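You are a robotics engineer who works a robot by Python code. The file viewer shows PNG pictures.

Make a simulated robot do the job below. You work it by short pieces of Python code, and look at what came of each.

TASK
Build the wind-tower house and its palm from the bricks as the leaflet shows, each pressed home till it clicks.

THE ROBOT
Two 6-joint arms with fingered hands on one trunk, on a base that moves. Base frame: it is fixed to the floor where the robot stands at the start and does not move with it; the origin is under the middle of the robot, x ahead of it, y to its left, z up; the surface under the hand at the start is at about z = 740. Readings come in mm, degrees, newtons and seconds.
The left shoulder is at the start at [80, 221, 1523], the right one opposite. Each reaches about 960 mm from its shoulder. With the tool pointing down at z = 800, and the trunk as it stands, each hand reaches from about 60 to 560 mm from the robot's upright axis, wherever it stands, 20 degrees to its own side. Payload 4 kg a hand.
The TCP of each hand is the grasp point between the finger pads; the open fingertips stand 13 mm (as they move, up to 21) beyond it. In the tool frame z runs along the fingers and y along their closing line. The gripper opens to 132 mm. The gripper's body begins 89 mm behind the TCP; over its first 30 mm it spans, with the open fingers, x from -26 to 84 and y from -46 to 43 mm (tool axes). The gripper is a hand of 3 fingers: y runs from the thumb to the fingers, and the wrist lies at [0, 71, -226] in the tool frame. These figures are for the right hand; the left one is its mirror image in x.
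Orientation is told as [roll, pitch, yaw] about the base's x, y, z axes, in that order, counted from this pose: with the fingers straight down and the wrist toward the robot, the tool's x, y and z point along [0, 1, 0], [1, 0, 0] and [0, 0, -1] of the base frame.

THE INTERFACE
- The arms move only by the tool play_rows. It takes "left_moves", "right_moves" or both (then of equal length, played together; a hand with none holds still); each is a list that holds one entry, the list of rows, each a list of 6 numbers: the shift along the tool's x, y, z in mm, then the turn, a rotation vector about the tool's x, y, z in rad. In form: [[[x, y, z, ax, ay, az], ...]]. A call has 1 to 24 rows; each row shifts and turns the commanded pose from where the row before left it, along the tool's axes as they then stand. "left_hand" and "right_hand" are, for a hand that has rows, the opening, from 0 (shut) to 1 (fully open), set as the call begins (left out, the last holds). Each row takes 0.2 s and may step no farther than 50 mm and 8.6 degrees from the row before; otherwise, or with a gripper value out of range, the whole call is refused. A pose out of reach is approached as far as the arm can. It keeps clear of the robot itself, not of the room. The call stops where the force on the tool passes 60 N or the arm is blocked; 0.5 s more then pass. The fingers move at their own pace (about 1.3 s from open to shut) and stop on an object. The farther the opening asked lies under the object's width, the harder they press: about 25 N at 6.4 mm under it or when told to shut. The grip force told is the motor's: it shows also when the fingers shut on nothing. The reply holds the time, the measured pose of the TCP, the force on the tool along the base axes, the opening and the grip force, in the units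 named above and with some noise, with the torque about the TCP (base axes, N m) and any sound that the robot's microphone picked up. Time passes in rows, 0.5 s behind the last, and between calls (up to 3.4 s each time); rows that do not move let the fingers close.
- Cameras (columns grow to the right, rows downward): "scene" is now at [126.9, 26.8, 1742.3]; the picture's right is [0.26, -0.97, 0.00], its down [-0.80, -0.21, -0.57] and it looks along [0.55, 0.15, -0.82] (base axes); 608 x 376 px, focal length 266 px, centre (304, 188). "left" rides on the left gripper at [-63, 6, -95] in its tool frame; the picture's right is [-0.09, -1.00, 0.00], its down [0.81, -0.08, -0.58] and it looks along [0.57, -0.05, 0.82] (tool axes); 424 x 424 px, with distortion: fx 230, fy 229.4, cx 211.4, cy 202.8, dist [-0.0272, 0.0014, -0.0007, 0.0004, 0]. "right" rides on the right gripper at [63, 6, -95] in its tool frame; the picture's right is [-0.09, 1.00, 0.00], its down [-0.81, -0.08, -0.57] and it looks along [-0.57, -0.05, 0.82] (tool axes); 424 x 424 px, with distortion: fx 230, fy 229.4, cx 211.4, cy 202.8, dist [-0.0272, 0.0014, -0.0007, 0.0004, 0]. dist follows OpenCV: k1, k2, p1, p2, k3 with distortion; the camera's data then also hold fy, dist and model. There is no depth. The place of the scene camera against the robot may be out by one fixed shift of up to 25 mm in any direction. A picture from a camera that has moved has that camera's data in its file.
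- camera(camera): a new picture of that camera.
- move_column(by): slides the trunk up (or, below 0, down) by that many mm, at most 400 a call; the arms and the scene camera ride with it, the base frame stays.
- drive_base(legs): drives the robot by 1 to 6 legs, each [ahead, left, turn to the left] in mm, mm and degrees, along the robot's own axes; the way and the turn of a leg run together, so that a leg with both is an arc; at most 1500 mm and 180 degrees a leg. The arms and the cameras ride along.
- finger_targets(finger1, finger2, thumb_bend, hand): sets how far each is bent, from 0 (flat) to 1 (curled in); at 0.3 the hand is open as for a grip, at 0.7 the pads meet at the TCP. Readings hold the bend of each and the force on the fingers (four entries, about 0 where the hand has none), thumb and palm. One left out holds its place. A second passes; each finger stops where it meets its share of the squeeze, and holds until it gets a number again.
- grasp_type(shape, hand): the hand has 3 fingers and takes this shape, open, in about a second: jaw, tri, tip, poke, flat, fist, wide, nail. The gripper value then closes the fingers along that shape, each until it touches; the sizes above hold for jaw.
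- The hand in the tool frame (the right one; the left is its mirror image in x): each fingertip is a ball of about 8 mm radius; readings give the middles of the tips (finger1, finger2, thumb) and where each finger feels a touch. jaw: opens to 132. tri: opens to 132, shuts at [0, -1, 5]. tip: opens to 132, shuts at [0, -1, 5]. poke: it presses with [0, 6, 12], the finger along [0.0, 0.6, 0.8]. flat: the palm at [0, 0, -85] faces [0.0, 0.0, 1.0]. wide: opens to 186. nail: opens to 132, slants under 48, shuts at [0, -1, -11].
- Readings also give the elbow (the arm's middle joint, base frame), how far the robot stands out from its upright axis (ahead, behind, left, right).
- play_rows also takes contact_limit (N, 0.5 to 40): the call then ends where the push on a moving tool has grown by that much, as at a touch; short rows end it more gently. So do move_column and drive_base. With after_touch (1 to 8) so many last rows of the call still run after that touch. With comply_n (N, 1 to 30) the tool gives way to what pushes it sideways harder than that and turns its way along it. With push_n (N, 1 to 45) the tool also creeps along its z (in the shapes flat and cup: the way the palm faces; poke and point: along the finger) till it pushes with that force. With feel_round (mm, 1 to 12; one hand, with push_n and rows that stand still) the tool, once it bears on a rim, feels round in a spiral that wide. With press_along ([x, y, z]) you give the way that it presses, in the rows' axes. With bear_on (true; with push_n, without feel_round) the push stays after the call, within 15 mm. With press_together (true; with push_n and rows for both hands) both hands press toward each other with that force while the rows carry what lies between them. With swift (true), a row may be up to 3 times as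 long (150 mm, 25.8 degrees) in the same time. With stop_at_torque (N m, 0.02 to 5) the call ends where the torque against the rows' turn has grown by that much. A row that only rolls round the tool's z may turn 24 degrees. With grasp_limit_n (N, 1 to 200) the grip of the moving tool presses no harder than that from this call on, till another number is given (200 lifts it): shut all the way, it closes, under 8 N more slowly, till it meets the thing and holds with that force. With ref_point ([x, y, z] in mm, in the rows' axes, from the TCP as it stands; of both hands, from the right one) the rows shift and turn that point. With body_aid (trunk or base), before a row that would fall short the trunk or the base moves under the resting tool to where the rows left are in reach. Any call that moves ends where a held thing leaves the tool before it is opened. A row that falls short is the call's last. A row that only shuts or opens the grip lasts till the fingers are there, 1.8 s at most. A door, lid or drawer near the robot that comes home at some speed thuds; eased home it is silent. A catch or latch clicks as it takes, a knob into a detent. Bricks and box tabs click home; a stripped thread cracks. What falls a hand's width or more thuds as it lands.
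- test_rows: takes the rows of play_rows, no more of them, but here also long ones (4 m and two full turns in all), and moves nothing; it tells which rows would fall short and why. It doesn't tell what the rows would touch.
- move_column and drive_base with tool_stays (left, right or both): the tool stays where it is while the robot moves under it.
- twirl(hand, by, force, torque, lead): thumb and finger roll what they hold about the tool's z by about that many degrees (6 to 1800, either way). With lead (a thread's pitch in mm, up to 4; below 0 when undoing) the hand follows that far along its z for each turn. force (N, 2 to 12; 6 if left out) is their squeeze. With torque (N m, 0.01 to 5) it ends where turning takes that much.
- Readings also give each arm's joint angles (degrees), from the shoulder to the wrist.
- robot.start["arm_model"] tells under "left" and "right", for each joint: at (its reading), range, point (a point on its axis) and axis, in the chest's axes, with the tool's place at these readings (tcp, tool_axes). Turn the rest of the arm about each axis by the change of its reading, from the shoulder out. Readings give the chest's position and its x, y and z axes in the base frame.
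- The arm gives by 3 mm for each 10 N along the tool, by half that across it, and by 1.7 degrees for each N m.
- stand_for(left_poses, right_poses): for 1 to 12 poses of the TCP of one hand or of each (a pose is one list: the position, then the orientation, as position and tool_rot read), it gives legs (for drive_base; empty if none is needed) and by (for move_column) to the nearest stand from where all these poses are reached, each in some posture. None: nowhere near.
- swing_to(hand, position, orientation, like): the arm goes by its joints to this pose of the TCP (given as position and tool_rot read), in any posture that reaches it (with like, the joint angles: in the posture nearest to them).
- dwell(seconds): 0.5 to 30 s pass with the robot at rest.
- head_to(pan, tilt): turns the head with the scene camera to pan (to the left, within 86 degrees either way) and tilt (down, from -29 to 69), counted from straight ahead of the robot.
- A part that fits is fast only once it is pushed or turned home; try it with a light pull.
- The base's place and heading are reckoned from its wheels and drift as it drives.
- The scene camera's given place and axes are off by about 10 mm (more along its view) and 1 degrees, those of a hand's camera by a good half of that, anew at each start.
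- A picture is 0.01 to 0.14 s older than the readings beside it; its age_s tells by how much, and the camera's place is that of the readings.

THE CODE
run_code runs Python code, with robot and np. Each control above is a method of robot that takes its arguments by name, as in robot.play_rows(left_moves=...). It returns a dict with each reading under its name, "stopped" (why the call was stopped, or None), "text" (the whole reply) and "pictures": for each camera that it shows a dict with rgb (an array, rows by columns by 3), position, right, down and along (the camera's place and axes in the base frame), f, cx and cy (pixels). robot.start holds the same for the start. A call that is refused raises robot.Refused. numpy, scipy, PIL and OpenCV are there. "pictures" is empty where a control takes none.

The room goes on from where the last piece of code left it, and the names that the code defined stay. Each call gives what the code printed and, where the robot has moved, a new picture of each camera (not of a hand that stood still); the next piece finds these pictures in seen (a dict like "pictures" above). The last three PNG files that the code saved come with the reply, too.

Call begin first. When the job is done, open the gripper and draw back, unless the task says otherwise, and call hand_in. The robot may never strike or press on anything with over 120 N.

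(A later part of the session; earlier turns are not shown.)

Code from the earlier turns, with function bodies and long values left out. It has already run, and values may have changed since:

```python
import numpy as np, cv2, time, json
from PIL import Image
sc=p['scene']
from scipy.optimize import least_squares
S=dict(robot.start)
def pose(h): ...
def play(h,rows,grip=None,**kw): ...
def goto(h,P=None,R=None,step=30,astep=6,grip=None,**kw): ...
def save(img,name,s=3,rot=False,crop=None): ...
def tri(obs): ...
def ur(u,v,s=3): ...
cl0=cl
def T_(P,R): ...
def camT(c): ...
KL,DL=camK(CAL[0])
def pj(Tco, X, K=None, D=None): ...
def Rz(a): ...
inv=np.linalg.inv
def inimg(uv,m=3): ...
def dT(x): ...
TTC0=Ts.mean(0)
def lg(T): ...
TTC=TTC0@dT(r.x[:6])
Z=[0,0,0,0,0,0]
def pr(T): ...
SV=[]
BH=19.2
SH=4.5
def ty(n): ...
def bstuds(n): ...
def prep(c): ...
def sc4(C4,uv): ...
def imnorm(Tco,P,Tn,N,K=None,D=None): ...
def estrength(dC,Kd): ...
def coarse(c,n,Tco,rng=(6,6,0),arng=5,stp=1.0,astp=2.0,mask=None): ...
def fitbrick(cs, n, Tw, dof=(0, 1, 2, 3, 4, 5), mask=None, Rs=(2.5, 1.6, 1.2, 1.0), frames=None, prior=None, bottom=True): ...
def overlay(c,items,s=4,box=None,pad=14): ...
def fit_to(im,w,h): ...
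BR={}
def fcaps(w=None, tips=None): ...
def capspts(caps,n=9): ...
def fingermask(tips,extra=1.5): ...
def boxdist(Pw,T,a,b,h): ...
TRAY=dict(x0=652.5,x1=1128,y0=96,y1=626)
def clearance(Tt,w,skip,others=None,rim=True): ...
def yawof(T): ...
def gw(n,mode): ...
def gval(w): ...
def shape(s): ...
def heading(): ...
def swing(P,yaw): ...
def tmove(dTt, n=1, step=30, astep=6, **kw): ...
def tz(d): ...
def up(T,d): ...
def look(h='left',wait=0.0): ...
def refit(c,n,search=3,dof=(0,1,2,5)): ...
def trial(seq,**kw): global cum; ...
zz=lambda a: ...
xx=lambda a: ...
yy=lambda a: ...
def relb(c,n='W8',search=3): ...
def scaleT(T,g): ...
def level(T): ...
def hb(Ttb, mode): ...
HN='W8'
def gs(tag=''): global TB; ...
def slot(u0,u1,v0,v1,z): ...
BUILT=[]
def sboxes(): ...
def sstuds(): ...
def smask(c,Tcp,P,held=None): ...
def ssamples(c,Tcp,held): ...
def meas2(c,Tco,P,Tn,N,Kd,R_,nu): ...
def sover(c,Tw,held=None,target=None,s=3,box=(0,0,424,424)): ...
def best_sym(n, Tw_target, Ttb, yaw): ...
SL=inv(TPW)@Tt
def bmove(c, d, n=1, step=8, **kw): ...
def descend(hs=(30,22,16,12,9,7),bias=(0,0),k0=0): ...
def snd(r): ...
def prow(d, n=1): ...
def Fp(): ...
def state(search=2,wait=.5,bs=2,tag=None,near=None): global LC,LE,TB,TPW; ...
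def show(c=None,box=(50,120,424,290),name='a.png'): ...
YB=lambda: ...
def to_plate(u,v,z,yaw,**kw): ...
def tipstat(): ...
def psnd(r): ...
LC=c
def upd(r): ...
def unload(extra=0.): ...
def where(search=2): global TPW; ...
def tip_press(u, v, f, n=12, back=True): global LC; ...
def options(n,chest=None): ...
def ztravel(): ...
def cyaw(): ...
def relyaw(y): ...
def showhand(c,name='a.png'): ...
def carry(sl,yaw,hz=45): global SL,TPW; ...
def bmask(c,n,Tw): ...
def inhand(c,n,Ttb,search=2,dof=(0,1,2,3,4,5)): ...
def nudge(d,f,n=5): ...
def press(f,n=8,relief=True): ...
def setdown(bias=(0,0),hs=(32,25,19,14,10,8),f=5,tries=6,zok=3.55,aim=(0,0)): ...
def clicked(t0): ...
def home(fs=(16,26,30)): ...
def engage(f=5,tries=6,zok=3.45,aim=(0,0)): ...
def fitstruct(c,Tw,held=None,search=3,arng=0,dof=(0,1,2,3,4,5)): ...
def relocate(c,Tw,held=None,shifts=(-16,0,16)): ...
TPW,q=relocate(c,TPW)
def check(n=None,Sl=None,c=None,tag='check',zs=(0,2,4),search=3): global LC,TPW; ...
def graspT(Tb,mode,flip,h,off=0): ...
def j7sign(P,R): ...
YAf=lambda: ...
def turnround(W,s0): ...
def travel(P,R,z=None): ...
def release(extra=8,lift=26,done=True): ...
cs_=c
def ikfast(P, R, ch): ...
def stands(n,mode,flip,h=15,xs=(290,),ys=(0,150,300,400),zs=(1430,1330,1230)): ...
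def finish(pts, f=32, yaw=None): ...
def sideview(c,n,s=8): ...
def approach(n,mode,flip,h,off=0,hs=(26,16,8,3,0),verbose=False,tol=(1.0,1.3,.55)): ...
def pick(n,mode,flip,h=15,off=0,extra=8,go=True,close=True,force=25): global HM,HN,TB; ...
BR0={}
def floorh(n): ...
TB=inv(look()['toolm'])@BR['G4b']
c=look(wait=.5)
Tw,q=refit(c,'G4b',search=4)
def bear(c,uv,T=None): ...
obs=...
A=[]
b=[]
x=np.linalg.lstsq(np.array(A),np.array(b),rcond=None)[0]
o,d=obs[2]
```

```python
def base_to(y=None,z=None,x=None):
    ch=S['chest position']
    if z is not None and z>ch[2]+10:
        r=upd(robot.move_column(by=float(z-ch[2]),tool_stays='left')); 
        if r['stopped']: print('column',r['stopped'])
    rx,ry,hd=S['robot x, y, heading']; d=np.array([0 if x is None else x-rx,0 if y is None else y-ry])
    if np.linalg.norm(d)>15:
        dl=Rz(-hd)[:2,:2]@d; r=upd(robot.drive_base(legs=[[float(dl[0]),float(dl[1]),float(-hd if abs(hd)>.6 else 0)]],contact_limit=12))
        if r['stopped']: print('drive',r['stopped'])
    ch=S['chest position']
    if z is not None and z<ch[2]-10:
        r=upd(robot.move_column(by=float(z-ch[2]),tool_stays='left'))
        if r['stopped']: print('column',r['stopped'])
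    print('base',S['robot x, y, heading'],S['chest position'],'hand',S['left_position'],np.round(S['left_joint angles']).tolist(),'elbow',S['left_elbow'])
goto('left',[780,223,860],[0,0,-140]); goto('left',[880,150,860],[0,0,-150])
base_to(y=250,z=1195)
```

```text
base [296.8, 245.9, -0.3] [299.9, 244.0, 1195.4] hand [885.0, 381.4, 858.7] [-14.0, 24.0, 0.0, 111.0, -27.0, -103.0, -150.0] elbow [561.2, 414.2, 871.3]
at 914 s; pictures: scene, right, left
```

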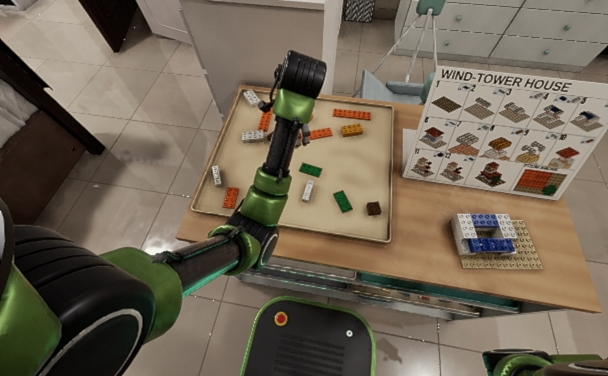

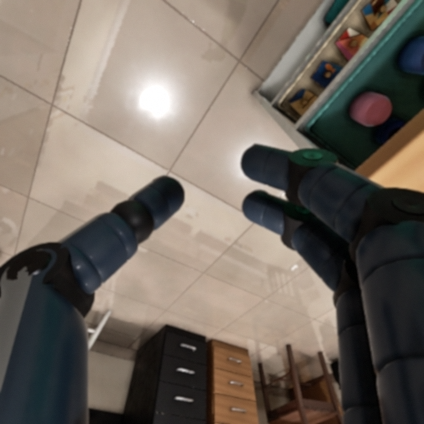

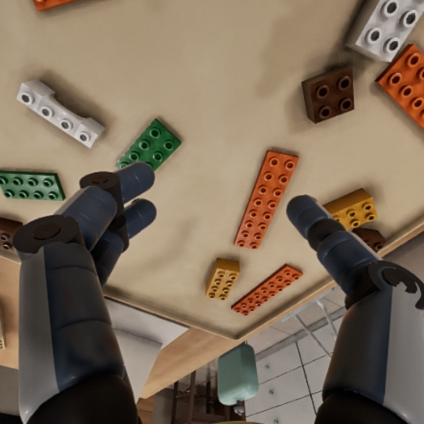

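```python
def resync(c=None):
    global TPW
    c=c or look(wait=.5); A=[];B=[]
    for n,T in BR.items():
        Tco=inv(c['Twc'])@T; P=bstuds(n); Q=P@Tco[:3,:3].T+Tco[:3,3]
        if Q[:,2].min()<40 or np.linalg.norm(Q,axis=1).max()>380 or not inimg(pj(Tco,P),14).all() or c['fm'](Tco,P).any(): continue
        T1,s_=coarse(c,n,Tco,rng=(7,7,0),arng=2,mask=c['fm']); Tw,q=fitbrick(c,n,c['Twc']@T1,dof=(0,1,5),mask=c['fm'])
        if q['inl']>.72: A.append(T[:2,3]); B.append(Tw[:2,3])
    A=np.array(A);B=np.array(B)
    if len(A)<1: print('no resync'); return
    d=np.median(B-A,0); print('resync',len(A),d.round(1),(B-A-d).std(0).round(1)); D=T_([d[0],d[1],0],np.eye(3))
    for n in BR: BR[n]=D@BR[n]
    TPW=D@TPW
    for k in TRAY: TRAY[k]+=d[0] if k[0]=='x' else d[1]
def pickplate(n,mode,flip,extra=6,off=0,force=20,go=True):
    global TB
    pick(n,mode,flip,h=13,off=off,extra=extra,close=False,go=go)
    play('left',[Z]*12,push_n=1.5); print('  floor',floorh(n),S['left_mean force'],S['left_ft_torque'])
    TB=inv(look()['toolm'])@BR[n]; w=gw(n,mode)
    play('left',[Z]*10,grip=gval(max(w-32,0)),grasp_limit_n=8,push_n=1.5); gs('  shut')
    tmove(tz(-5),n=2); play('left',[Z]*6,grip=gval(max(w-36,0)),grasp_limit_n=force); gs('  firm')
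    tmove(tz(-22),step=8); c=gs('  lifted'); BR0[n]=BR.pop(n); return c
resync()
ROLL=1.5; c=pickplate('O8c','w',1); showhand(c)
```

```text
resync 4 [0.3 2.3] [0.5 0.3]
O8c [1080.12  230.87  761.8 ] -179 [(9.8, 'rim'), (10.8, 'Y4b')]
  at grasp [ 0.32 -0.   -1.17 -0.04  0.02 -0.02] 0.93
  at grasp [-0.08  0.21 -0.75  0.03 -0.11 -0.05] 0.94
  at grasp [-1.42  0.5  -0.88  0.02 -0.1  -0.04] 0.94
  at grasp [ 0.28  0.32  0.4  -0.   -0.07 -0.04] 0.95
  floor (array([ 0.5 , -0.02, 16.15,  1.51, -0.02, -0.  ]), 0.95) [0.06, 0.51, 0.58] [-0.01, -0.01, 0.0]
  shut [ 0.16 -0.71 16.57  1.56 -0.02 -0.  ] 0.94 w 15.7 gf 8.1 ff [3.4, 3.4, 0.0, 0.0, 8.3, 0.0] [ 15.9   5.1  16.3   4.9 -16.1   4. ] touch [[-12.5, 15.3, 14.8], [10.8, 14.6, 14.7], [0.0, -16.1, 12.4]] F [-1.1, -0.5, 2.3]
  firm [ 0.2  -1.01 16.61  1.43 -0.    0.08] 0.94 w 15.7 gf 19.5 ff [9.2, 9.3, 0.0, 0.0, 19.0, 0.0] [ 15.9   5.1  16.3   4.9 -15.3   2.7] touch [[-11.8, 14.4, 13.6], [11.0, 14.5, 14.4], [-0.3, -17.7, 13.3]] F [0.5, 0.3, -0.7]
  lifted [ 0.17 -0.96 16.57  1.24 -0.06  0.08] 0.94 w 15.7 gf 19.8 ff [9.3, 9.3, 0.0, 0.1, 19.1, 0.1] [ 15.9   5.1  16.3   4.9 -15.3   2.7] touch [[-11.7, 15.4, 13.9], [10.4, 14.7, 14.4], [-0.4, -17.2, 13.9]] F [0.2, 0.1, -0.3]
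at 941 s; pictures: scene, left, a.png
```

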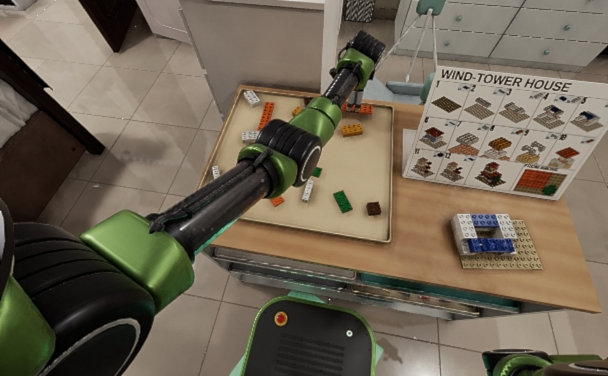

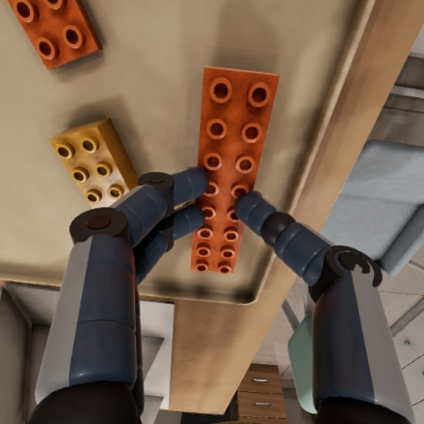

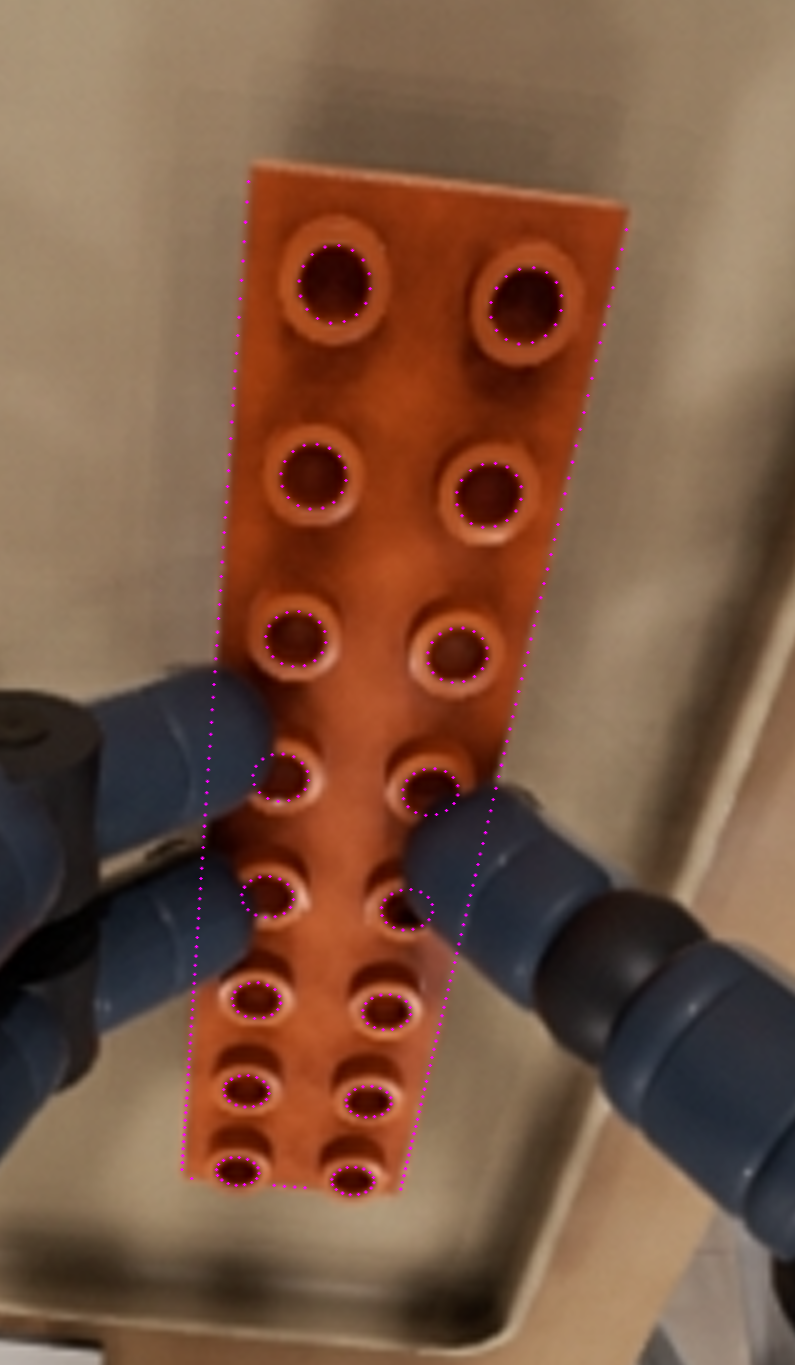

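```python
def back_to_build(y=8,z=1430,yaw=None):
    P,R=pose('left'); ch=S['chest position']; s0=np.sign(S['left_joint angles'][6])
    goto('left',[P[0],P[1],850],R,step=20); goto('left',[885,max(ch[1]+150,300),870],[0,0,float(s0*140)])
    base_to(z=z); goto('left',[760,ch[1]+200,max(880,ztravel())],[0,0,float(s0*135)]); base_to(y=y); resync()
back_to_build()
c=carry(slot(0,8,6,8,2*BH),YAf(),hz=40)
Image.fromarray(sover(c,TPW,(HN,TB),(HN,SL),s=3,box=(0,0,424,340))).save('a.png')
```

```text
base [296.8, 245.9, -0.3] [300.0, 241.9, 1428.4] hand [885.5, 392.9, 866.4] [-14.0, 13.0, 0.0, 87.0, -33.0, -76.0, -124.0] elbow [494.0, 433.3, 1072.4]
base [295.9, 16.7, -0.3] [297.6, 18.8, 1429.5] hand [758.2, 224.1, 880.6] [-11.0, -6.0, 0.0, 112.0, -33.0, -82.0, -126.0] elbow [374.6, 239.8, 1054.5]
resync 2 [-0.5 -0. ] [0.  0.2]
left P [742.8, -127.0, 838.0] rot [-0.3, -1.1, -170.3] F [0.8, 0.1, -0.8] w 15.9 gf 19.7 q [-52, 16, 0, 79, -35, -76, -116] stop None
  over [ 0.25 -0.96 16.66  1.25 -0.1   0.16] 0.93 w 15.9 gf 19.7 ff [9.0, 9.2, 0.1, 0.0, 17.9, 0.1] [ 15.9   5.1  16.3   4.9 -15.3   2.7] touch [[-11.9, 14.7, 13.7], [10.7, 15.1, 13.9], [0.2, -17.2, 14.0]] F [0.8, 0.1, -0.8]
  plate [622.15 -83.39 744.26  -0.06   0.1  -80.45] {'studs': 19, 'mad': 0.21, 'inl': 0.81} moved [-0.2  1.8 -1.8 -0.   0.1  0.1]
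at 959 s; pictures: scene, right, left, a.png
```

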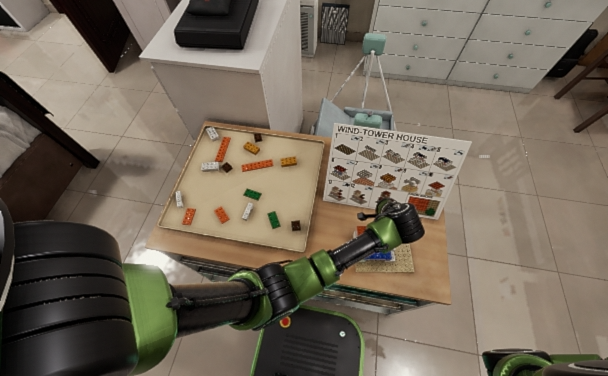

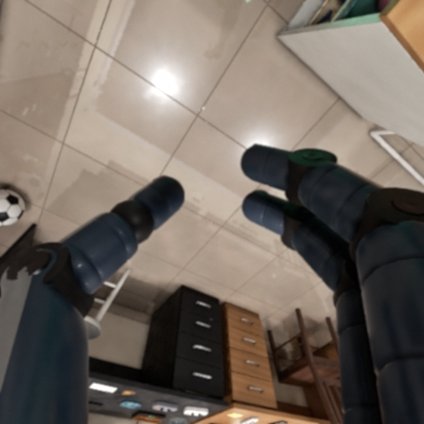

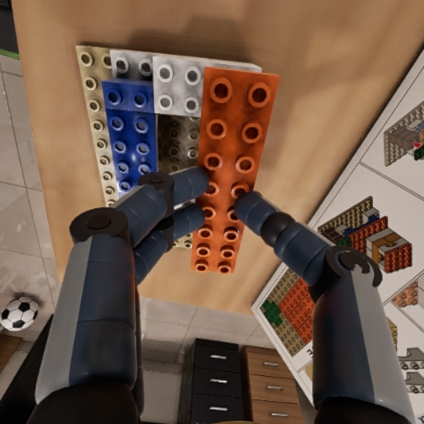

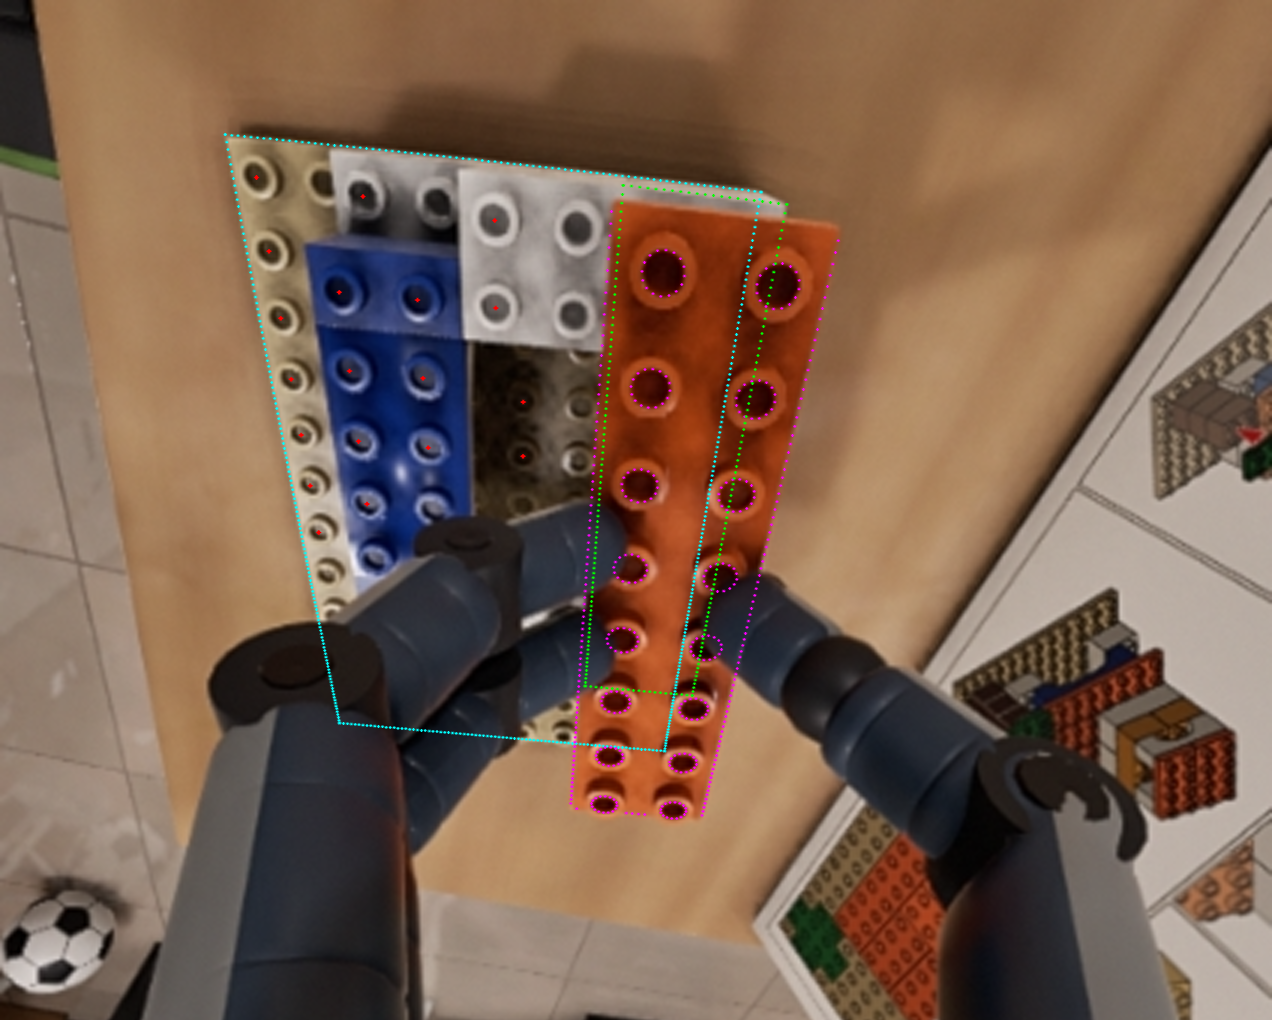

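```python
def _fitstruct(c,Tw,held=None,search=3,arng=0,dof=(0,1,2,3,4,5)):
    Tcp=inv(c['Twc'])@Tw; P,Tn,N,Kd,C=ssamples(c,Tcp,held); C4=prep(c); Cm=T_([96,64,0],np.eye(3)); dof=list(dof)
    if search:
        k=(np.arange(len(P))%2==0)&(Kd==1); g=np.arange(-search,search+.01,1.); O=np.array(np.meshgrid(g,g,[0])).reshape(3,-1).T; best=(-1,)
        for a in np.arange(-arng,arng+.01,.7):
            T=Tcp@Cm@T_([0,0,0],Rz(a))@inv(Cm); uv0,nn=imnorm(T,P[k],Tn[k],N[k]); uv=pj(T,P[k][:,None]+O[None])
            s=np.tanh(estrength(sc4(C4,uv+nn[:,None]*1.1)-sc4(C4,uv-nn[:,None]*1.1),Kd[k])/2).mean(0); j=s.argmax()
            if s[j]>best[0]: best=(s[j],T@T_(O[j],np.eye(3)))
        Tcp=best[1]; P,Tn,N,Kd,C=ssamples(c,Tcp,held)
    nu=np.zeros(3)
    for R_ in (2.5,1.6,1.1):
        uv,nn,w=meas2(c,Tcp,P,Tn,N,Kd,R_,nu)
        def TT(x): y=np.zeros(6); y[dof]=x[:len(dof)]; return Tcp@Cm@dT(y)@inv(Cm)
        def f(x):
            T=TT(x); tilt=np.degrees((c['Twc']@T)[:2,2])
            return np.r_[((pj(T,P+N*x[len(dof):][Kd][:,None])-uv)*nn).sum(1)*w,x[len(dof):]*3,np.tile(tilt*.7,60)]
        r=least_squares(f,np.r_[np.zeros(len(dof)),nu],loss='cauchy',f_scale=.2*R_,x_scale=np.r_[np.array([1,1,1,.01,.01,.01])[dof],1,1,1]); Tcp=TT(r.x); nu=r.x[len(dof):]
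    e=r.fun[:len(w)][w>.1]/w[w>.1]
    return c['Twc']@Tcp,dict(studs=len(C),mad=round(float(np.median(np.abs(e))*1.48),2),inl=round(float((np.abs(e)<.4).sum()/len(w)),2))
okk=setdown(hs=(28,22,17,13,10,8),aim=(.15,0),f=5); print(okk); show(box=(40,30,340,290))
```

```text
None err [-0.34 -0.08 39.6   0.2   0.23  0.01] hand [ 0.25 -0.96 16.66  1.27 -0.09  0.17] 0.94 19 0.8 Fp [-0.2 -0.2 -0.1]
  28 err [ 0.5  -1.38 28.96 -0.32 -0.23  0.05] hand [ 0.26 -0.96 16.67  1.28 -0.09  0.16] 0.94 19 0.79 Fp [ 0.1 -0.1 -0.2]
  22 err [ 0.27  0.2  22.57  0.11 -0.13 -0.02] hand [ 0.26 -0.97 16.67  1.28 -0.08  0.17] 0.94 21 0.76 Fp [0.1 0.1 0. ]
  17 err [ 0.42  0.39 16.84  0.09 -0.1   0.  ] hand [ 0.24 -0.96 16.64  1.28 -0.11  0.16] 0.95 21 0.76 Fp [-0.4 -0.1  0.1]
  13 err [ 0.41  0.08 14.    0.06 -0.13  0.  ] hand [ 0.27 -0.96 16.68  1.24 -0.08  0.17] 0.95 14 0.71 Fp [ 0.1 -0.2 -0.4]
  10 err [ 0.44  0.83 10.88  0.05 -0.14  0.  ] hand [ 0.26 -0.95 16.67  1.22 -0.09  0.17] 0.94 14 0.75 Fp [-0.4 -0.  -0.1]
  end 8 err [-0.38  0.14  8.12  0.   -0.12 -0.02] hand [ 0.26 -0.94 16.67  1.19 -0.09  0.17] 0.94 14 0.71 Fp [ 0.2 -0.1  0.2]
  low err [-0.37 -0.15  6.29  0.01 -0.12 -0.  ] hand [ 0.25 -0.94 16.66  1.19 -0.09  0.17] 0.94 14 0.72 Fp [ 0.2  0.  -0.4]
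  touch err [-0.16 -0.05  3.99  0.31  0.01  0.03] hand [ 0.26 -0.87 16.61  1.42 -0.18  0.16] 0.93 15 0.72 Fp [-1.9 -0.6  6.3]
  nudge err [-0.14 -0.04  3.95  0.4   0.01  0.03] hand [ 0.27 -0.87 16.63  1.49 -0.19  0.16] 0.93 15 0.72 Fp [-2.  -0.5  6.1]
  nudge err [-0.15 -0.04  3.95  0.41  0.05  0.03] hand [ 0.26 -0.88 16.61  1.49 -0.21  0.17] 0.93 15 0.71 Fp [-1.6 -0.4  5.7]
  nudge err [-0.14 -0.05  3.93  0.42  0.06  0.02] hand [ 0.26 -0.87 16.61  1.51 -0.21  0.18] 0.92 15 0.73 Fp [-1.7 -0.7  5.7]
  nudge err [-0.15 -0.05  3.91  0.37  0.05  0.02] hand [ 0.26 -0.89 16.62  1.47 -0.2   0.18] 0.93 15 0.73 Fp [-1.2 -0.3  3.7]
  nudge err [-0.13 -0.07  3.78  0.06 -0.01 -0.01] hand [ 0.25 -0.92 16.58  1.55 -0.13  0.11] 0.93 15 0.73 Fp [-2.1  0.6  6. ]
  nudge err [-0.12 -0.06  3.78  0.15  0.01 -0.01] hand [ 0.24 -0.91 16.56  1.65 -0.14  0.11] 0.92 15 0.73 Fp [-1.6  0.1  6.1]
False
at 982 s; pictures: scene, left
```

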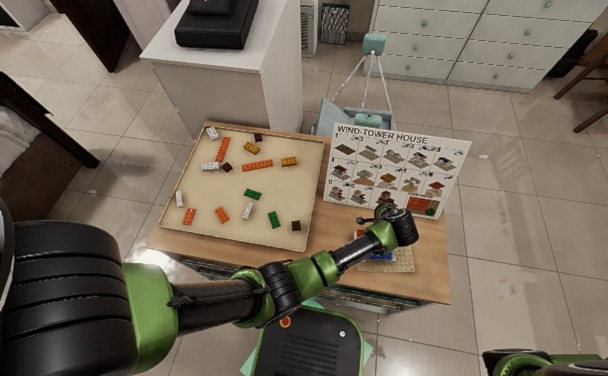

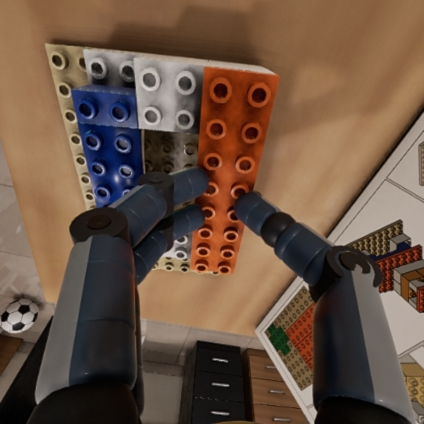

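```python
press(12); release(done=False)
to_plate(64,100,105,YAf()); play('left',[Z]*4,grip=1); e,c=check(); save(c['rgb'],'a.png',3,crop=(60,20,400,300))
```

```text
12N err [-0.1  -0.08  3.58  0.38  0.03 -0.01] hand [ 0.24 -0.94 16.46  1.68 -0.14  0.12] 0.93 15 0.7 Fp [-3.5  0.5 13. ]
check O8c [-0.14  0.01  3.73  0.35  0.09  0.03] 0.93 688 27 0.79
  plate moved [-0.8 -0.7  0.  -0.   0.1 -0.1]
check O8c [-0.15 -0.12  3.63  0.49  0.2   0.05] 0.96 604 54 0.8
at 995 s; pictures: scene, left, a.png
```

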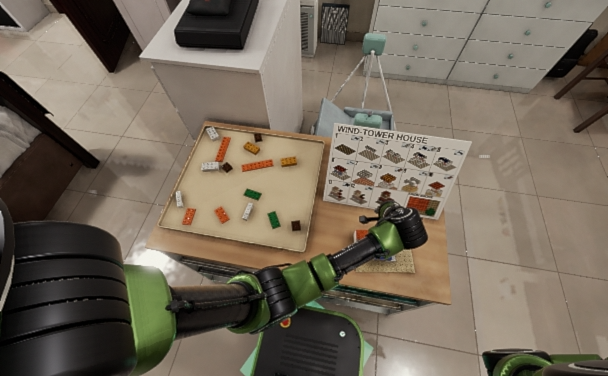

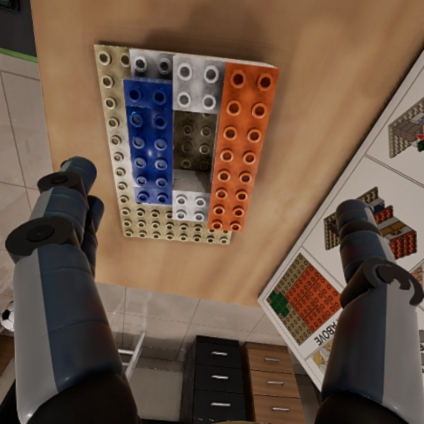

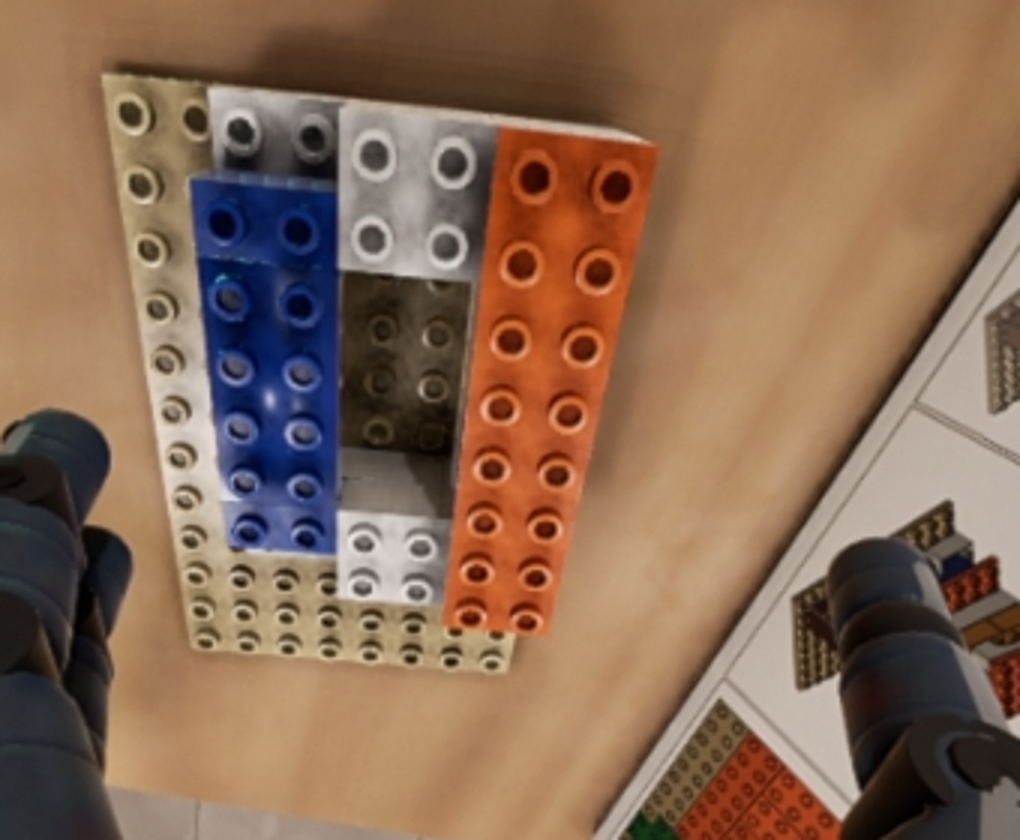

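```python
def radial():
    P=np.array(S['left_position']); d=P-(np.array(S['chest position'])+[75,219,0]); d[2]=0; return TPW[:3,:3].T@(d/np.linalg.norm(d))
def push_to(f,n=8,ff=.04,relief=.2):
    F=Fp(); d=np.r_[np.clip(F[:2]*relief,-1.5,1.5),0]-radial()*ff*max(f-F[2],0)
    return play('left',prow(d,4)+[Z]*(n-4),push_n=f)
def tip_press(u,v,f,back=True,chk=False):
    global LC
    ztop=SL[2,3]+ty(HN)[2]+SH; zs=ztop+11+15
    p_=where()
    if p_[2]<zs-3: play('left',prow([0,0,zs-p_[2]],2)); p_=where()
    d=np.array([u,v,zs])-p_; play('left',prow(d,int(np.linalg.norm(d)/20)+1)); p_=where()
    d=np.array([u,v,ztop+2])-p_; r=play('left',prow([d[0],d[1],-4],1)+prow([0,0,d[2]+4],14),contact_limit=3)
    t0=S['time_s']; out=[]
    for ff in ([f*.4,f*.75,f,f] if f>20 else [f*.5,f,f]):
        push_to(ff); out.append(Fp().tolist())
        if clicked(t0): break
    print('press',u,v,out,S['left_finger forces'][:2],S['left_finger forces'][4],'tcp',where().round(1))
    if back: unload(17)
    if chk: check()
def where(search=2):
    global TPW
    c=look(wait=.5); Tw,q=fitstruct(c,TPW,(HN,inv(c['toolm'])@TPW@tz(1)@SL),search=search)
    if q['inl']<.55: raise RuntimeError('lost the plate %s'%q)
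    TPW=Tw; return (inv(Tw)@c['toolm'])[:3,3]
def fitstruct(c,Tw,held=None,search=3,arng=0,dof=(0,1,2,3,4,5)):
    T,q=_fitstruct(c,Tw,held,search,arng,dof)
    if q['inl']<.6:
        T2,q2=_fitstruct(c,Tw,held,8,2.8,dof); print('  (wide plate search',q['inl'],q2['inl'],lg(inv(Tw)@T2).round(1),')')
        if q2['inl']>q['inl']+.05: T,q=T2,q2
    return T,q
t0=S['time_s']; okk=finish([(40,114),(88,114)],f=40); print(okk); 
to_plate(64,100,100,YAf()); play('left',[Z]*5,grip=1); e,c=check()
```

```text
press 40 114 [[-2.2, -1.9, 16.7], [-3.5, -2.8, 28.9], [-4.7, -1.5, 39.9], [-2.8, -1.7, 39.7]] [16.1, 0.0] 32.8 tcp [ 41.1 114.1  60.9]
press 88 114 [[-3.3, -2.5, 15.8], [-2.2, -3.3, 29.1], [-3.6, -4.6, 39.7], [-1.6, -2.5, 39.8]] [38.1, 0.0] 0.1 tcp [ 89.9 112.7  58.3]
False
check O8c [-0.12 -0.13  0.48 -0.14  0.43  0.01] 0.94 604 54 0.78
at 1035 s; pictures: scene, left
```

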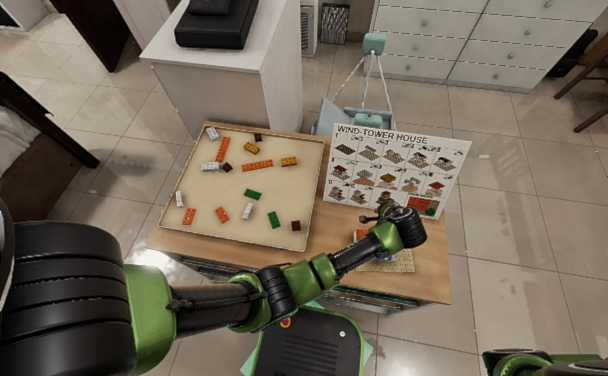

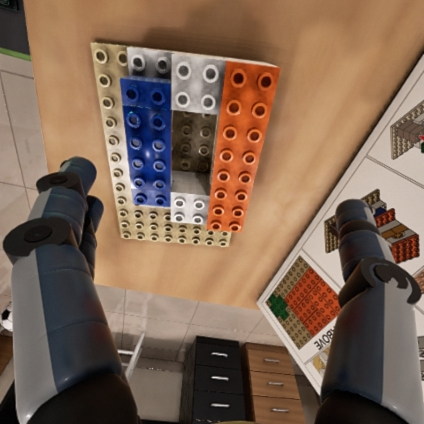

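```python
okk=finish([(36,114),(64,114)],f=40); print(okk)
to_plate(64,100,100,YAf()); play('left',[Z]*5,grip=1); e,c=check()
```

```text
>> 1051.0 heard: click
press 36 114 [[-3.6, -1.8, 16.3], [-5.1, -0.7, 29.9]] [19.4, 14.7] 30.6 tcp [ 36.9 113.3  59.4]
True
check O8c [-0.12 -0.13  0.19 -0.15  0.09  0.02] 0.96 604 53 0.78
at 1057 s; pictures: scene
```

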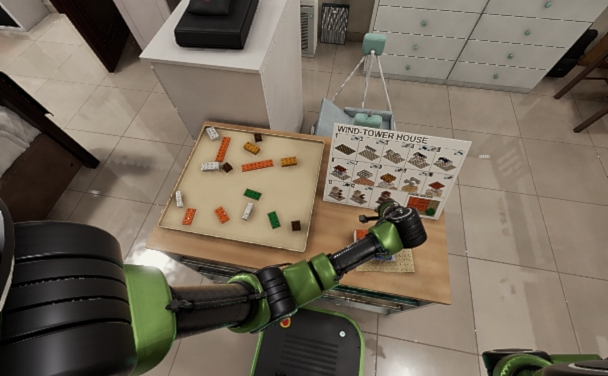

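```python
BUILT.append((HN,SL.copy()))
goto('left',[770,200,880],[0,0,-125]); W=[850,240,880]; goto('left',W,[0,0,-120]); turnround(W,-1)
base_to(z=1345); resync()
ROLL=0.3; c=pickplate('O8b','e',1,extra=6); showhand(c)
```

```text
base [295.9, 16.8, -0.3] [298.9, 18.7, 1347.9] hand [848.9, 238.4, 882.0] [8.0, 12.0, 0.0, 104.0, 37.0, -97.0, 123.0] elbow [492.0, 256.2, 987.9]
resync 3 [-0.  -0.6] [0.3 0.1]
O8b [968.34 346.56 761.8 ] 113 [(11.3, 'Y4b'), (15.9, 'N2b')]
  at grasp [-0.11 -0.79 -0.74  0.24  0.09  0.42] 0.82
  at grasp [-0.73  0.35  0.56 -0.11 -0.05 -0.14] 0.82
  at grasp [-0.81  0.07 -0.88 -0.13 -0.   -0.12] 0.81
  at grasp [-0.12  0.38 -0.59 -0.13 -0.02 -0.14] 0.82
  at grasp [-0.24 -0.2   0.27 -0.12 -0.01 -0.12] 0.81
  floor (array([-0.29, -0.36, 13.79,  0.13,  0.01,  0.12]), 0.8) [-0.82, 0.47, 1.97] [-0.23, -0.11, -0.05]
  shut [ 0.29 -2.07 18.04  0.57  0.87 -0.06] 0.84 w 109.7 gf 5.4 ff [2.3, 2.2, 0.0, 0.0, 4.7, 0.1] [ 61.9   4.8  61.5   6.  -63.2   3.7] touch [[-9.8, 58.9, 7.8], [9.9, 58.2, 8.6], [0.3, -61.2, 7.1]] F [1.4, 0.6, 2.1]
  firm [ 0.03 -1.52 23.82  0.76  0.91  0.16] 0.86 w 97.5 gf 20.1 ff [7.6, 7.7, 0.0, 0.1, 16.2, 0.0] [ 55.8   5.6  55.6   5.8 -56.1   4.5] touch [[-8.9, 58.3, 14.6], [8.5, 58.4, 13.5], [2.0, -61.0, 13.2]] F [1.2, -2.1, 2.7]
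  lifted [ 0.07 -1.26 23.94  0.62  0.9   0.25] 0.81 w 97.5 gf 19.7 ff [8.2, 8.3, 0.1, 0.1, 17.5, 0.0] [ 55.8   5.6  55.6   5.8 -56.1   4.5] touch [[-8.7, 59.6, 14.0], [8.1, 59.7, 13.9], [1.7, -60.1, 13.3]] F [0.5, 0.1, 0.4]
at 1104 s; pictures: scene, right, left, a.png
```

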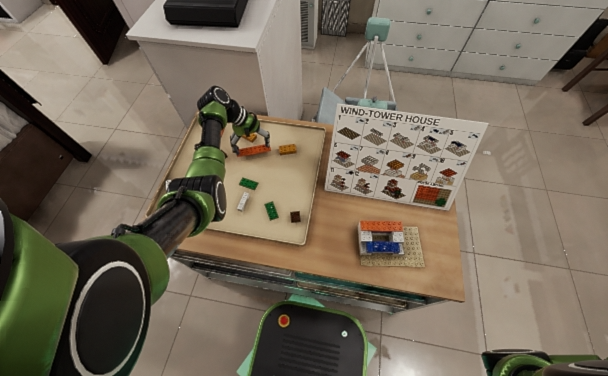

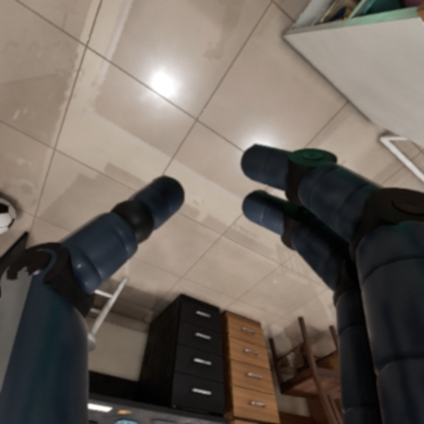

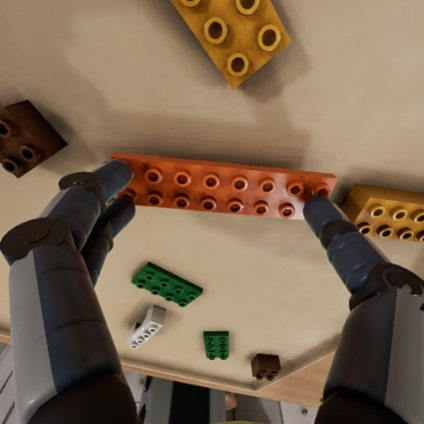

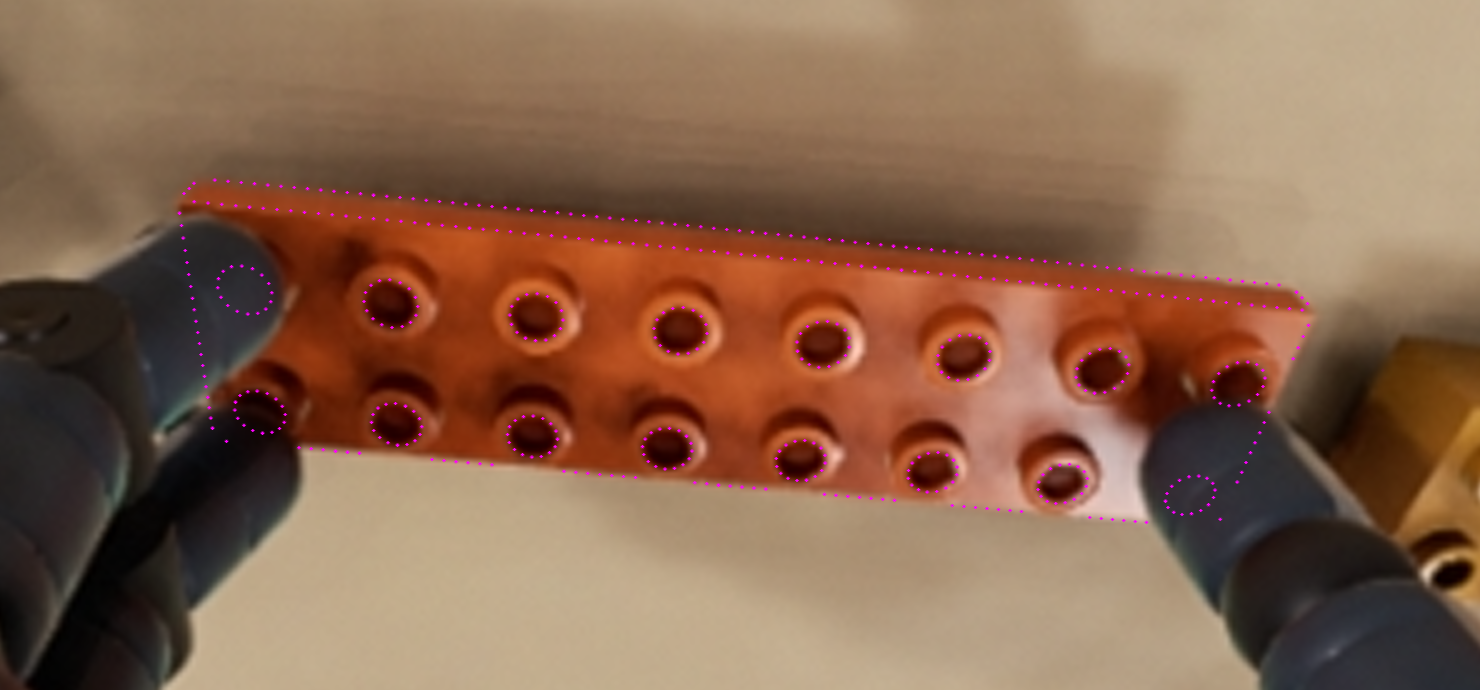

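```python
tmove(tz(12),n=3); gs('low')
upd(robot.dwell(seconds=6)); gs('6s')
play('left',[[10,0,0,0,0,0],[-10,0,0,0,0,0],[0,6,0,0,0,0],[0,-6,0,0,0,0],[0,0,-12,0,0,0],[0,0,12,0,0,0],[0,0,0,0,0,.08],[0,0,0,0,0,-.08]]*2); gs('shaken')
upd(robot.dwell(seconds=10)); c=gs('10s')
```

```text
low [ 0.12 -1.27 23.97  0.66  1.13  0.22] 0.82 w 97.5 gf 19.9 ff [8.3, 8.5, 0.1, 0.0, 17.7, 0.0] [ 55.8   5.6  55.6   5.8 -56.1   4.5] touch [[-8.7, 58.2, 14.6], [8.3, 58.6, 13.8], [2.1, -61.1, 12.8]] F [-0.1, -0.6, 1.0]
6s [ 0.08 -1.27 23.88  0.71  1.13  0.2 ] 0.83 w 97.5 gf 20.4 ff [8.3, 8.5, 0.1, 0.0, 17.7, 0.0] [ 55.8   5.6  55.6   5.8 -56.1   4.5] touch [[-9.8, 59.0, 14.2], [8.1, 59.6, 14.3], [1.5, -60.8, 13.4]] F [0.4, 0.6, 0.4]
shaken [ 0.17 -1.24 24.09  0.59  1.23  0.29] 0.82 w 97.5 gf 19.6 ff [8.4, 8.4, 0.0, 0.0, 18.5, 0.1] [ 55.8   5.6  55.6   5.8 -56.1   4.5] touch [[-9.2, 59.8, 14.7], [8.4, 59.6, 13.7], [2.3, -60.6, 13.0]] F [-0.7, -0.1, -1.0]
10s [ 0.12 -1.26 23.97  0.74  1.3   0.2 ] 0.83 w 97.5 gf 20.1 ff [8.4, 8.5, 0.0, 0.0, 18.5, 0.0] [ 55.8   5.6  55.6   5.8 -56.1   4.5] touch [[-8.7, 58.7, 14.4], [7.9, 59.5, 14.2], [2.1, -60.2, 13.6]] F [-0.1, -0.2, -0.6]
at 1124 s; pictures: scene, left
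```

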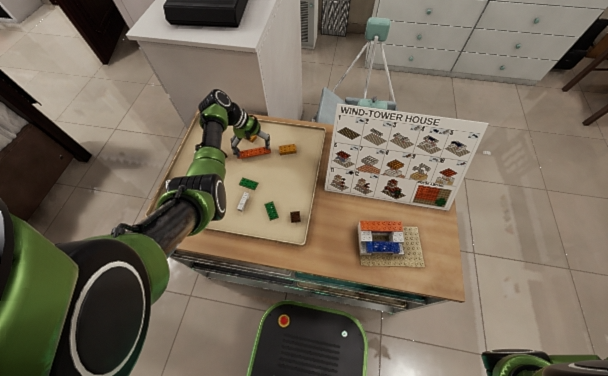

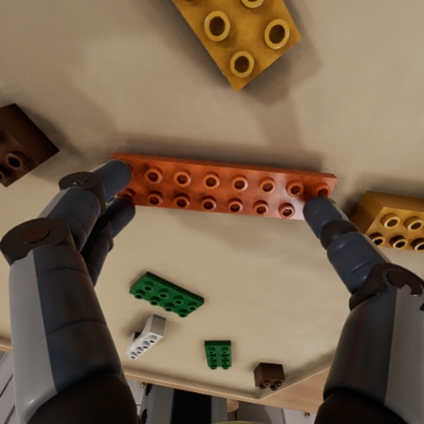

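```python
P,R=pose('left'); goto('left',[P[0],P[1],860],R,step=15); goto('left',[790,260,870],[0,0,115],step=20); base_to(z=1430); gs('mid')
c=carry(slot(0,8,4,6,2*BH),YB(),hz=36)
Image.fromarray(sover(c,TPW,(HN,TB),(HN,SL),s=3,box=(0,0,424,340))).save('a.png')
okk=setdown(bias=(0,-1.5),hs=(26,20,15,11,9,8),aim=(0,-.15),f=5,zok=3.95,tries=4); print(okk)
```

```text
base [295.9, 16.8, -0.3] [297.1, 20.2, 1429.8] hand [787.5, 261.0, 869.0] [13.0, 1.0, 0.0, 102.0, 39.0, -92.0, 108.0] elbow [423.2, 249.4, 1054.2]
mid [ 0.09 -1.24 24.14  0.6   1.13  0.27] 0.78 w 97.5 gf 20.5 ff [8.4, 8.4, 0.0, 0.0, 18.8, 0.1] [ 55.8   5.6  55.6   5.8 -56.1   4.5] touch [[-8.5, 58.8, 13.8], [8.2, 58.9, 14.2], [0.6, -60.7, 13.3]] F [-0.1, -0.2, 0.5]
left P [711.0, -135.1, 845.9] rot [-1.1, -0.4, 99.1] F [0.0, -0.7, -0.5] w 97.4 gf 20.0 q [-44, 9, 0, 89, 24, -66, 139] stop None
  over [-0.1  -1.28 24.19  0.65  1.11  0.3 ] 0.84 w 97.4 gf 20.0 ff [8.1, 8.2, 0.1, 0.0, 17.9, 0.0] [ 55.8   5.6  55.6   5.8 -55.    5.3] touch [[-9.5, 58.5, 14.1], [7.9, 59.6, 14.0], [2.4, -60.3, 13.5]] F [0.0, -0.7, -0.5]
  plate [624.35 -84.51 744.81   0.09   0.1  -80.87] {'studs': 33, 'mad': 0.21, 'inl': 0.83} moved [-0.8  1.4 -1.7  0.1  0.1  0.2]
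  None err [ 0.61 -1.02 38.5  -0.11 -0.32 -0.37] hand [-0.08 -1.28 24.2   0.63  1.15  0.32] 0.85 33 0.84 Fp [-0.4  0.1 -0.2]
  26 err [-1.33 -0.57 26.61 -0.2  -0.31  0.13] hand [-0.06 -1.28 24.2   0.66  1.18  0.29] 0.84 24 0.87 Fp [-0.1  0.  -0.5]
  20 err [-1.84 -1.12 20.05  0.03  0.18  0.18] hand [ 0.01 -1.29 24.22  0.74  1.38  0.26] 0.86 26 0.84 Fp [0.3 0.1 0.2]
  15 err [-0.7  -1.68 16.02 -0.05  0.15  0.17] hand [ 0.02 -1.3  24.23  0.75  1.45  0.27] 0.87 26 0.87 Fp [-0.3 -0.1 -0.1]
  11 err [-1.19 -2.56 10.69 -0.06 -0.35  0.22] hand [ 0.03 -1.3  24.24  0.8   1.42  0.21] 0.87 32 0.83 Fp [ 0.   0.3 -0.2]
  9 err [-1.15 -1.81  9.04 -0.08 -0.33  0.21] hand [ 0.03 -1.3  24.25  0.77  1.46  0.22] 0.88 32 0.81 Fp [-0.2  0.1 -0.1]
  end 8 err [-0.72 -2.3   7.97 -0.15  0.25 -0.3 ] hand [ 0.03 -1.3  24.24  0.79  1.48  0.22] 0.87 31 0.82 Fp [-0.1 -0.4 -0.6]
  low err [-0.49  0.11  6.26  0.45 -0.06  0.11] hand [-0.12 -1.27 24.19  0.67  0.86  0.29] 0.78 32 0.82 Fp [ 0.2 -0.2  0.1]
  touch err [ 0.11 -0.29  3.15 -0.13 -0.18  0.07] hand [ 0.04 -1.05 24.23  0.69  1.48  0.29] 0.9 33 0.82 Fp [-1.  -0.1  5.2]
True
at 1146 s; pictures: scene, right, left, a.png
```

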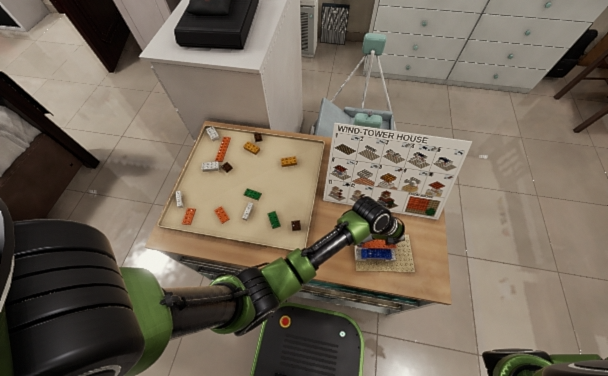

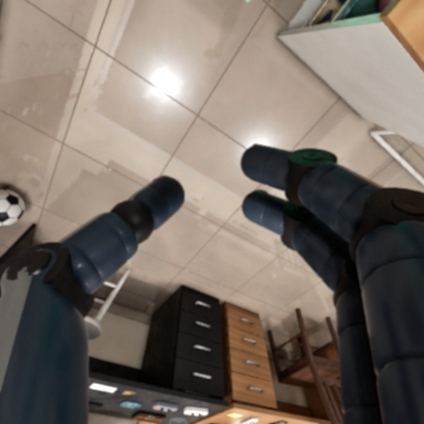

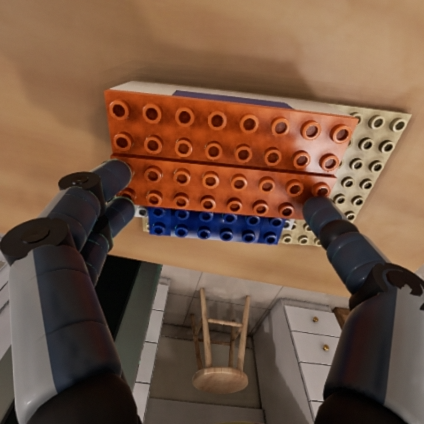

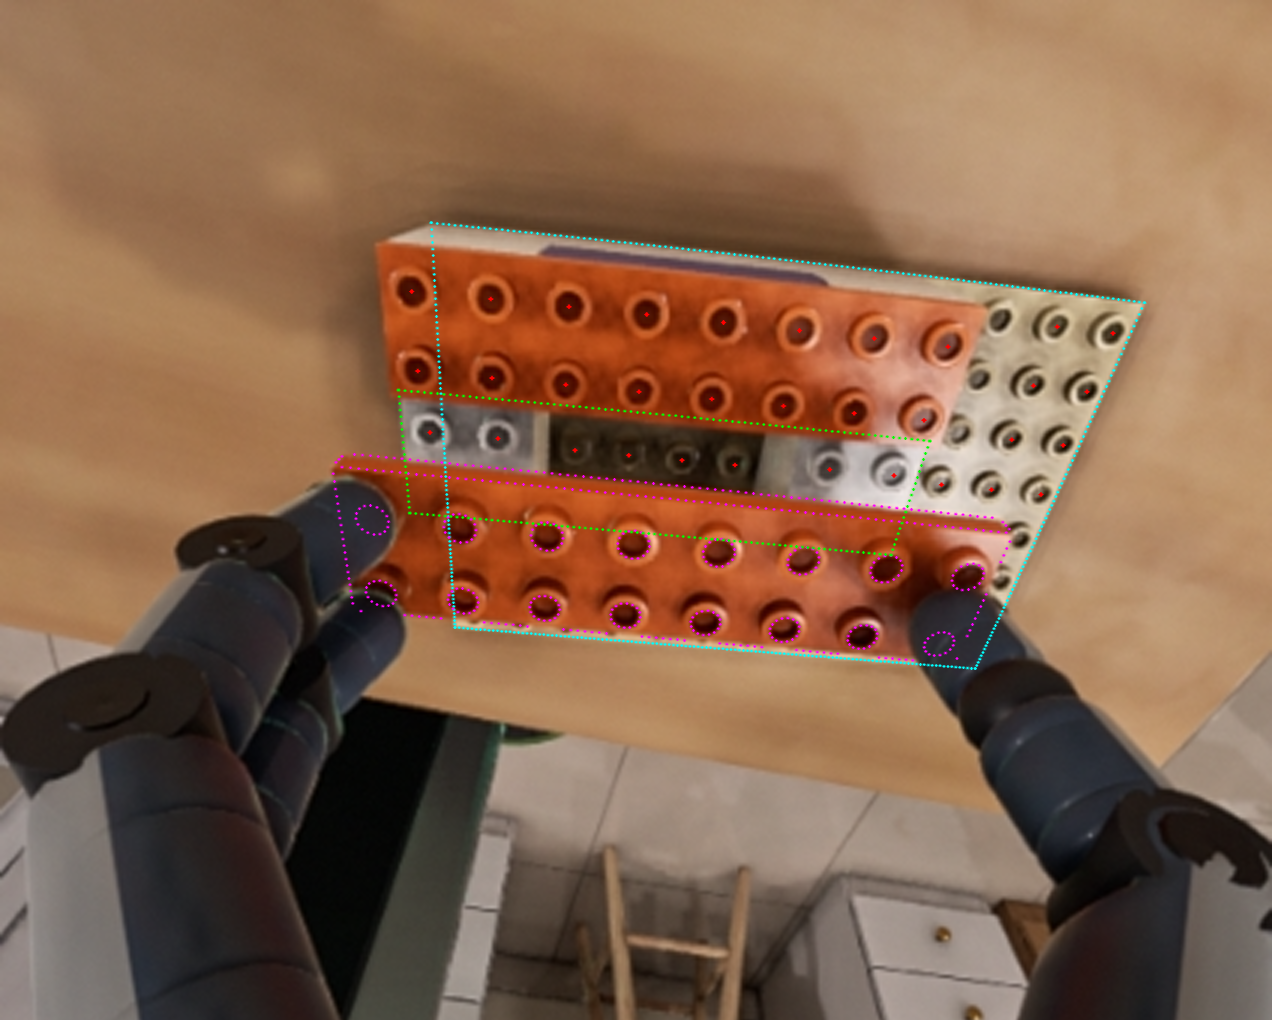

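```python
def press(f,n=10):
    push_to(f,n); return state(tag='  %sN'%f,search=3,near=(3,1.5,0))
okk=home(fs=(16,27,32)); print(okk)
```

```text
16N err [ 0.09 -0.29  2.67 -0.41 -0.22  0.1 ] hand [ 0.13 -0.59 23.66  0.65  1.86  0.28] 0.88 33 0.81 Fp [-1.4 -1.4 14.5]
  >> 1150.9 heard: click
  27N err [ 0.05  0.04 -0.1   0.13 -0.1   0.06] hand [-0.07 -0.38 22.88  0.63  1.49  0.34] 0.87 33 0.81 Fp [-2.2 -0.4 26.5]
True
at 1151 s; pictures: scene, left
```

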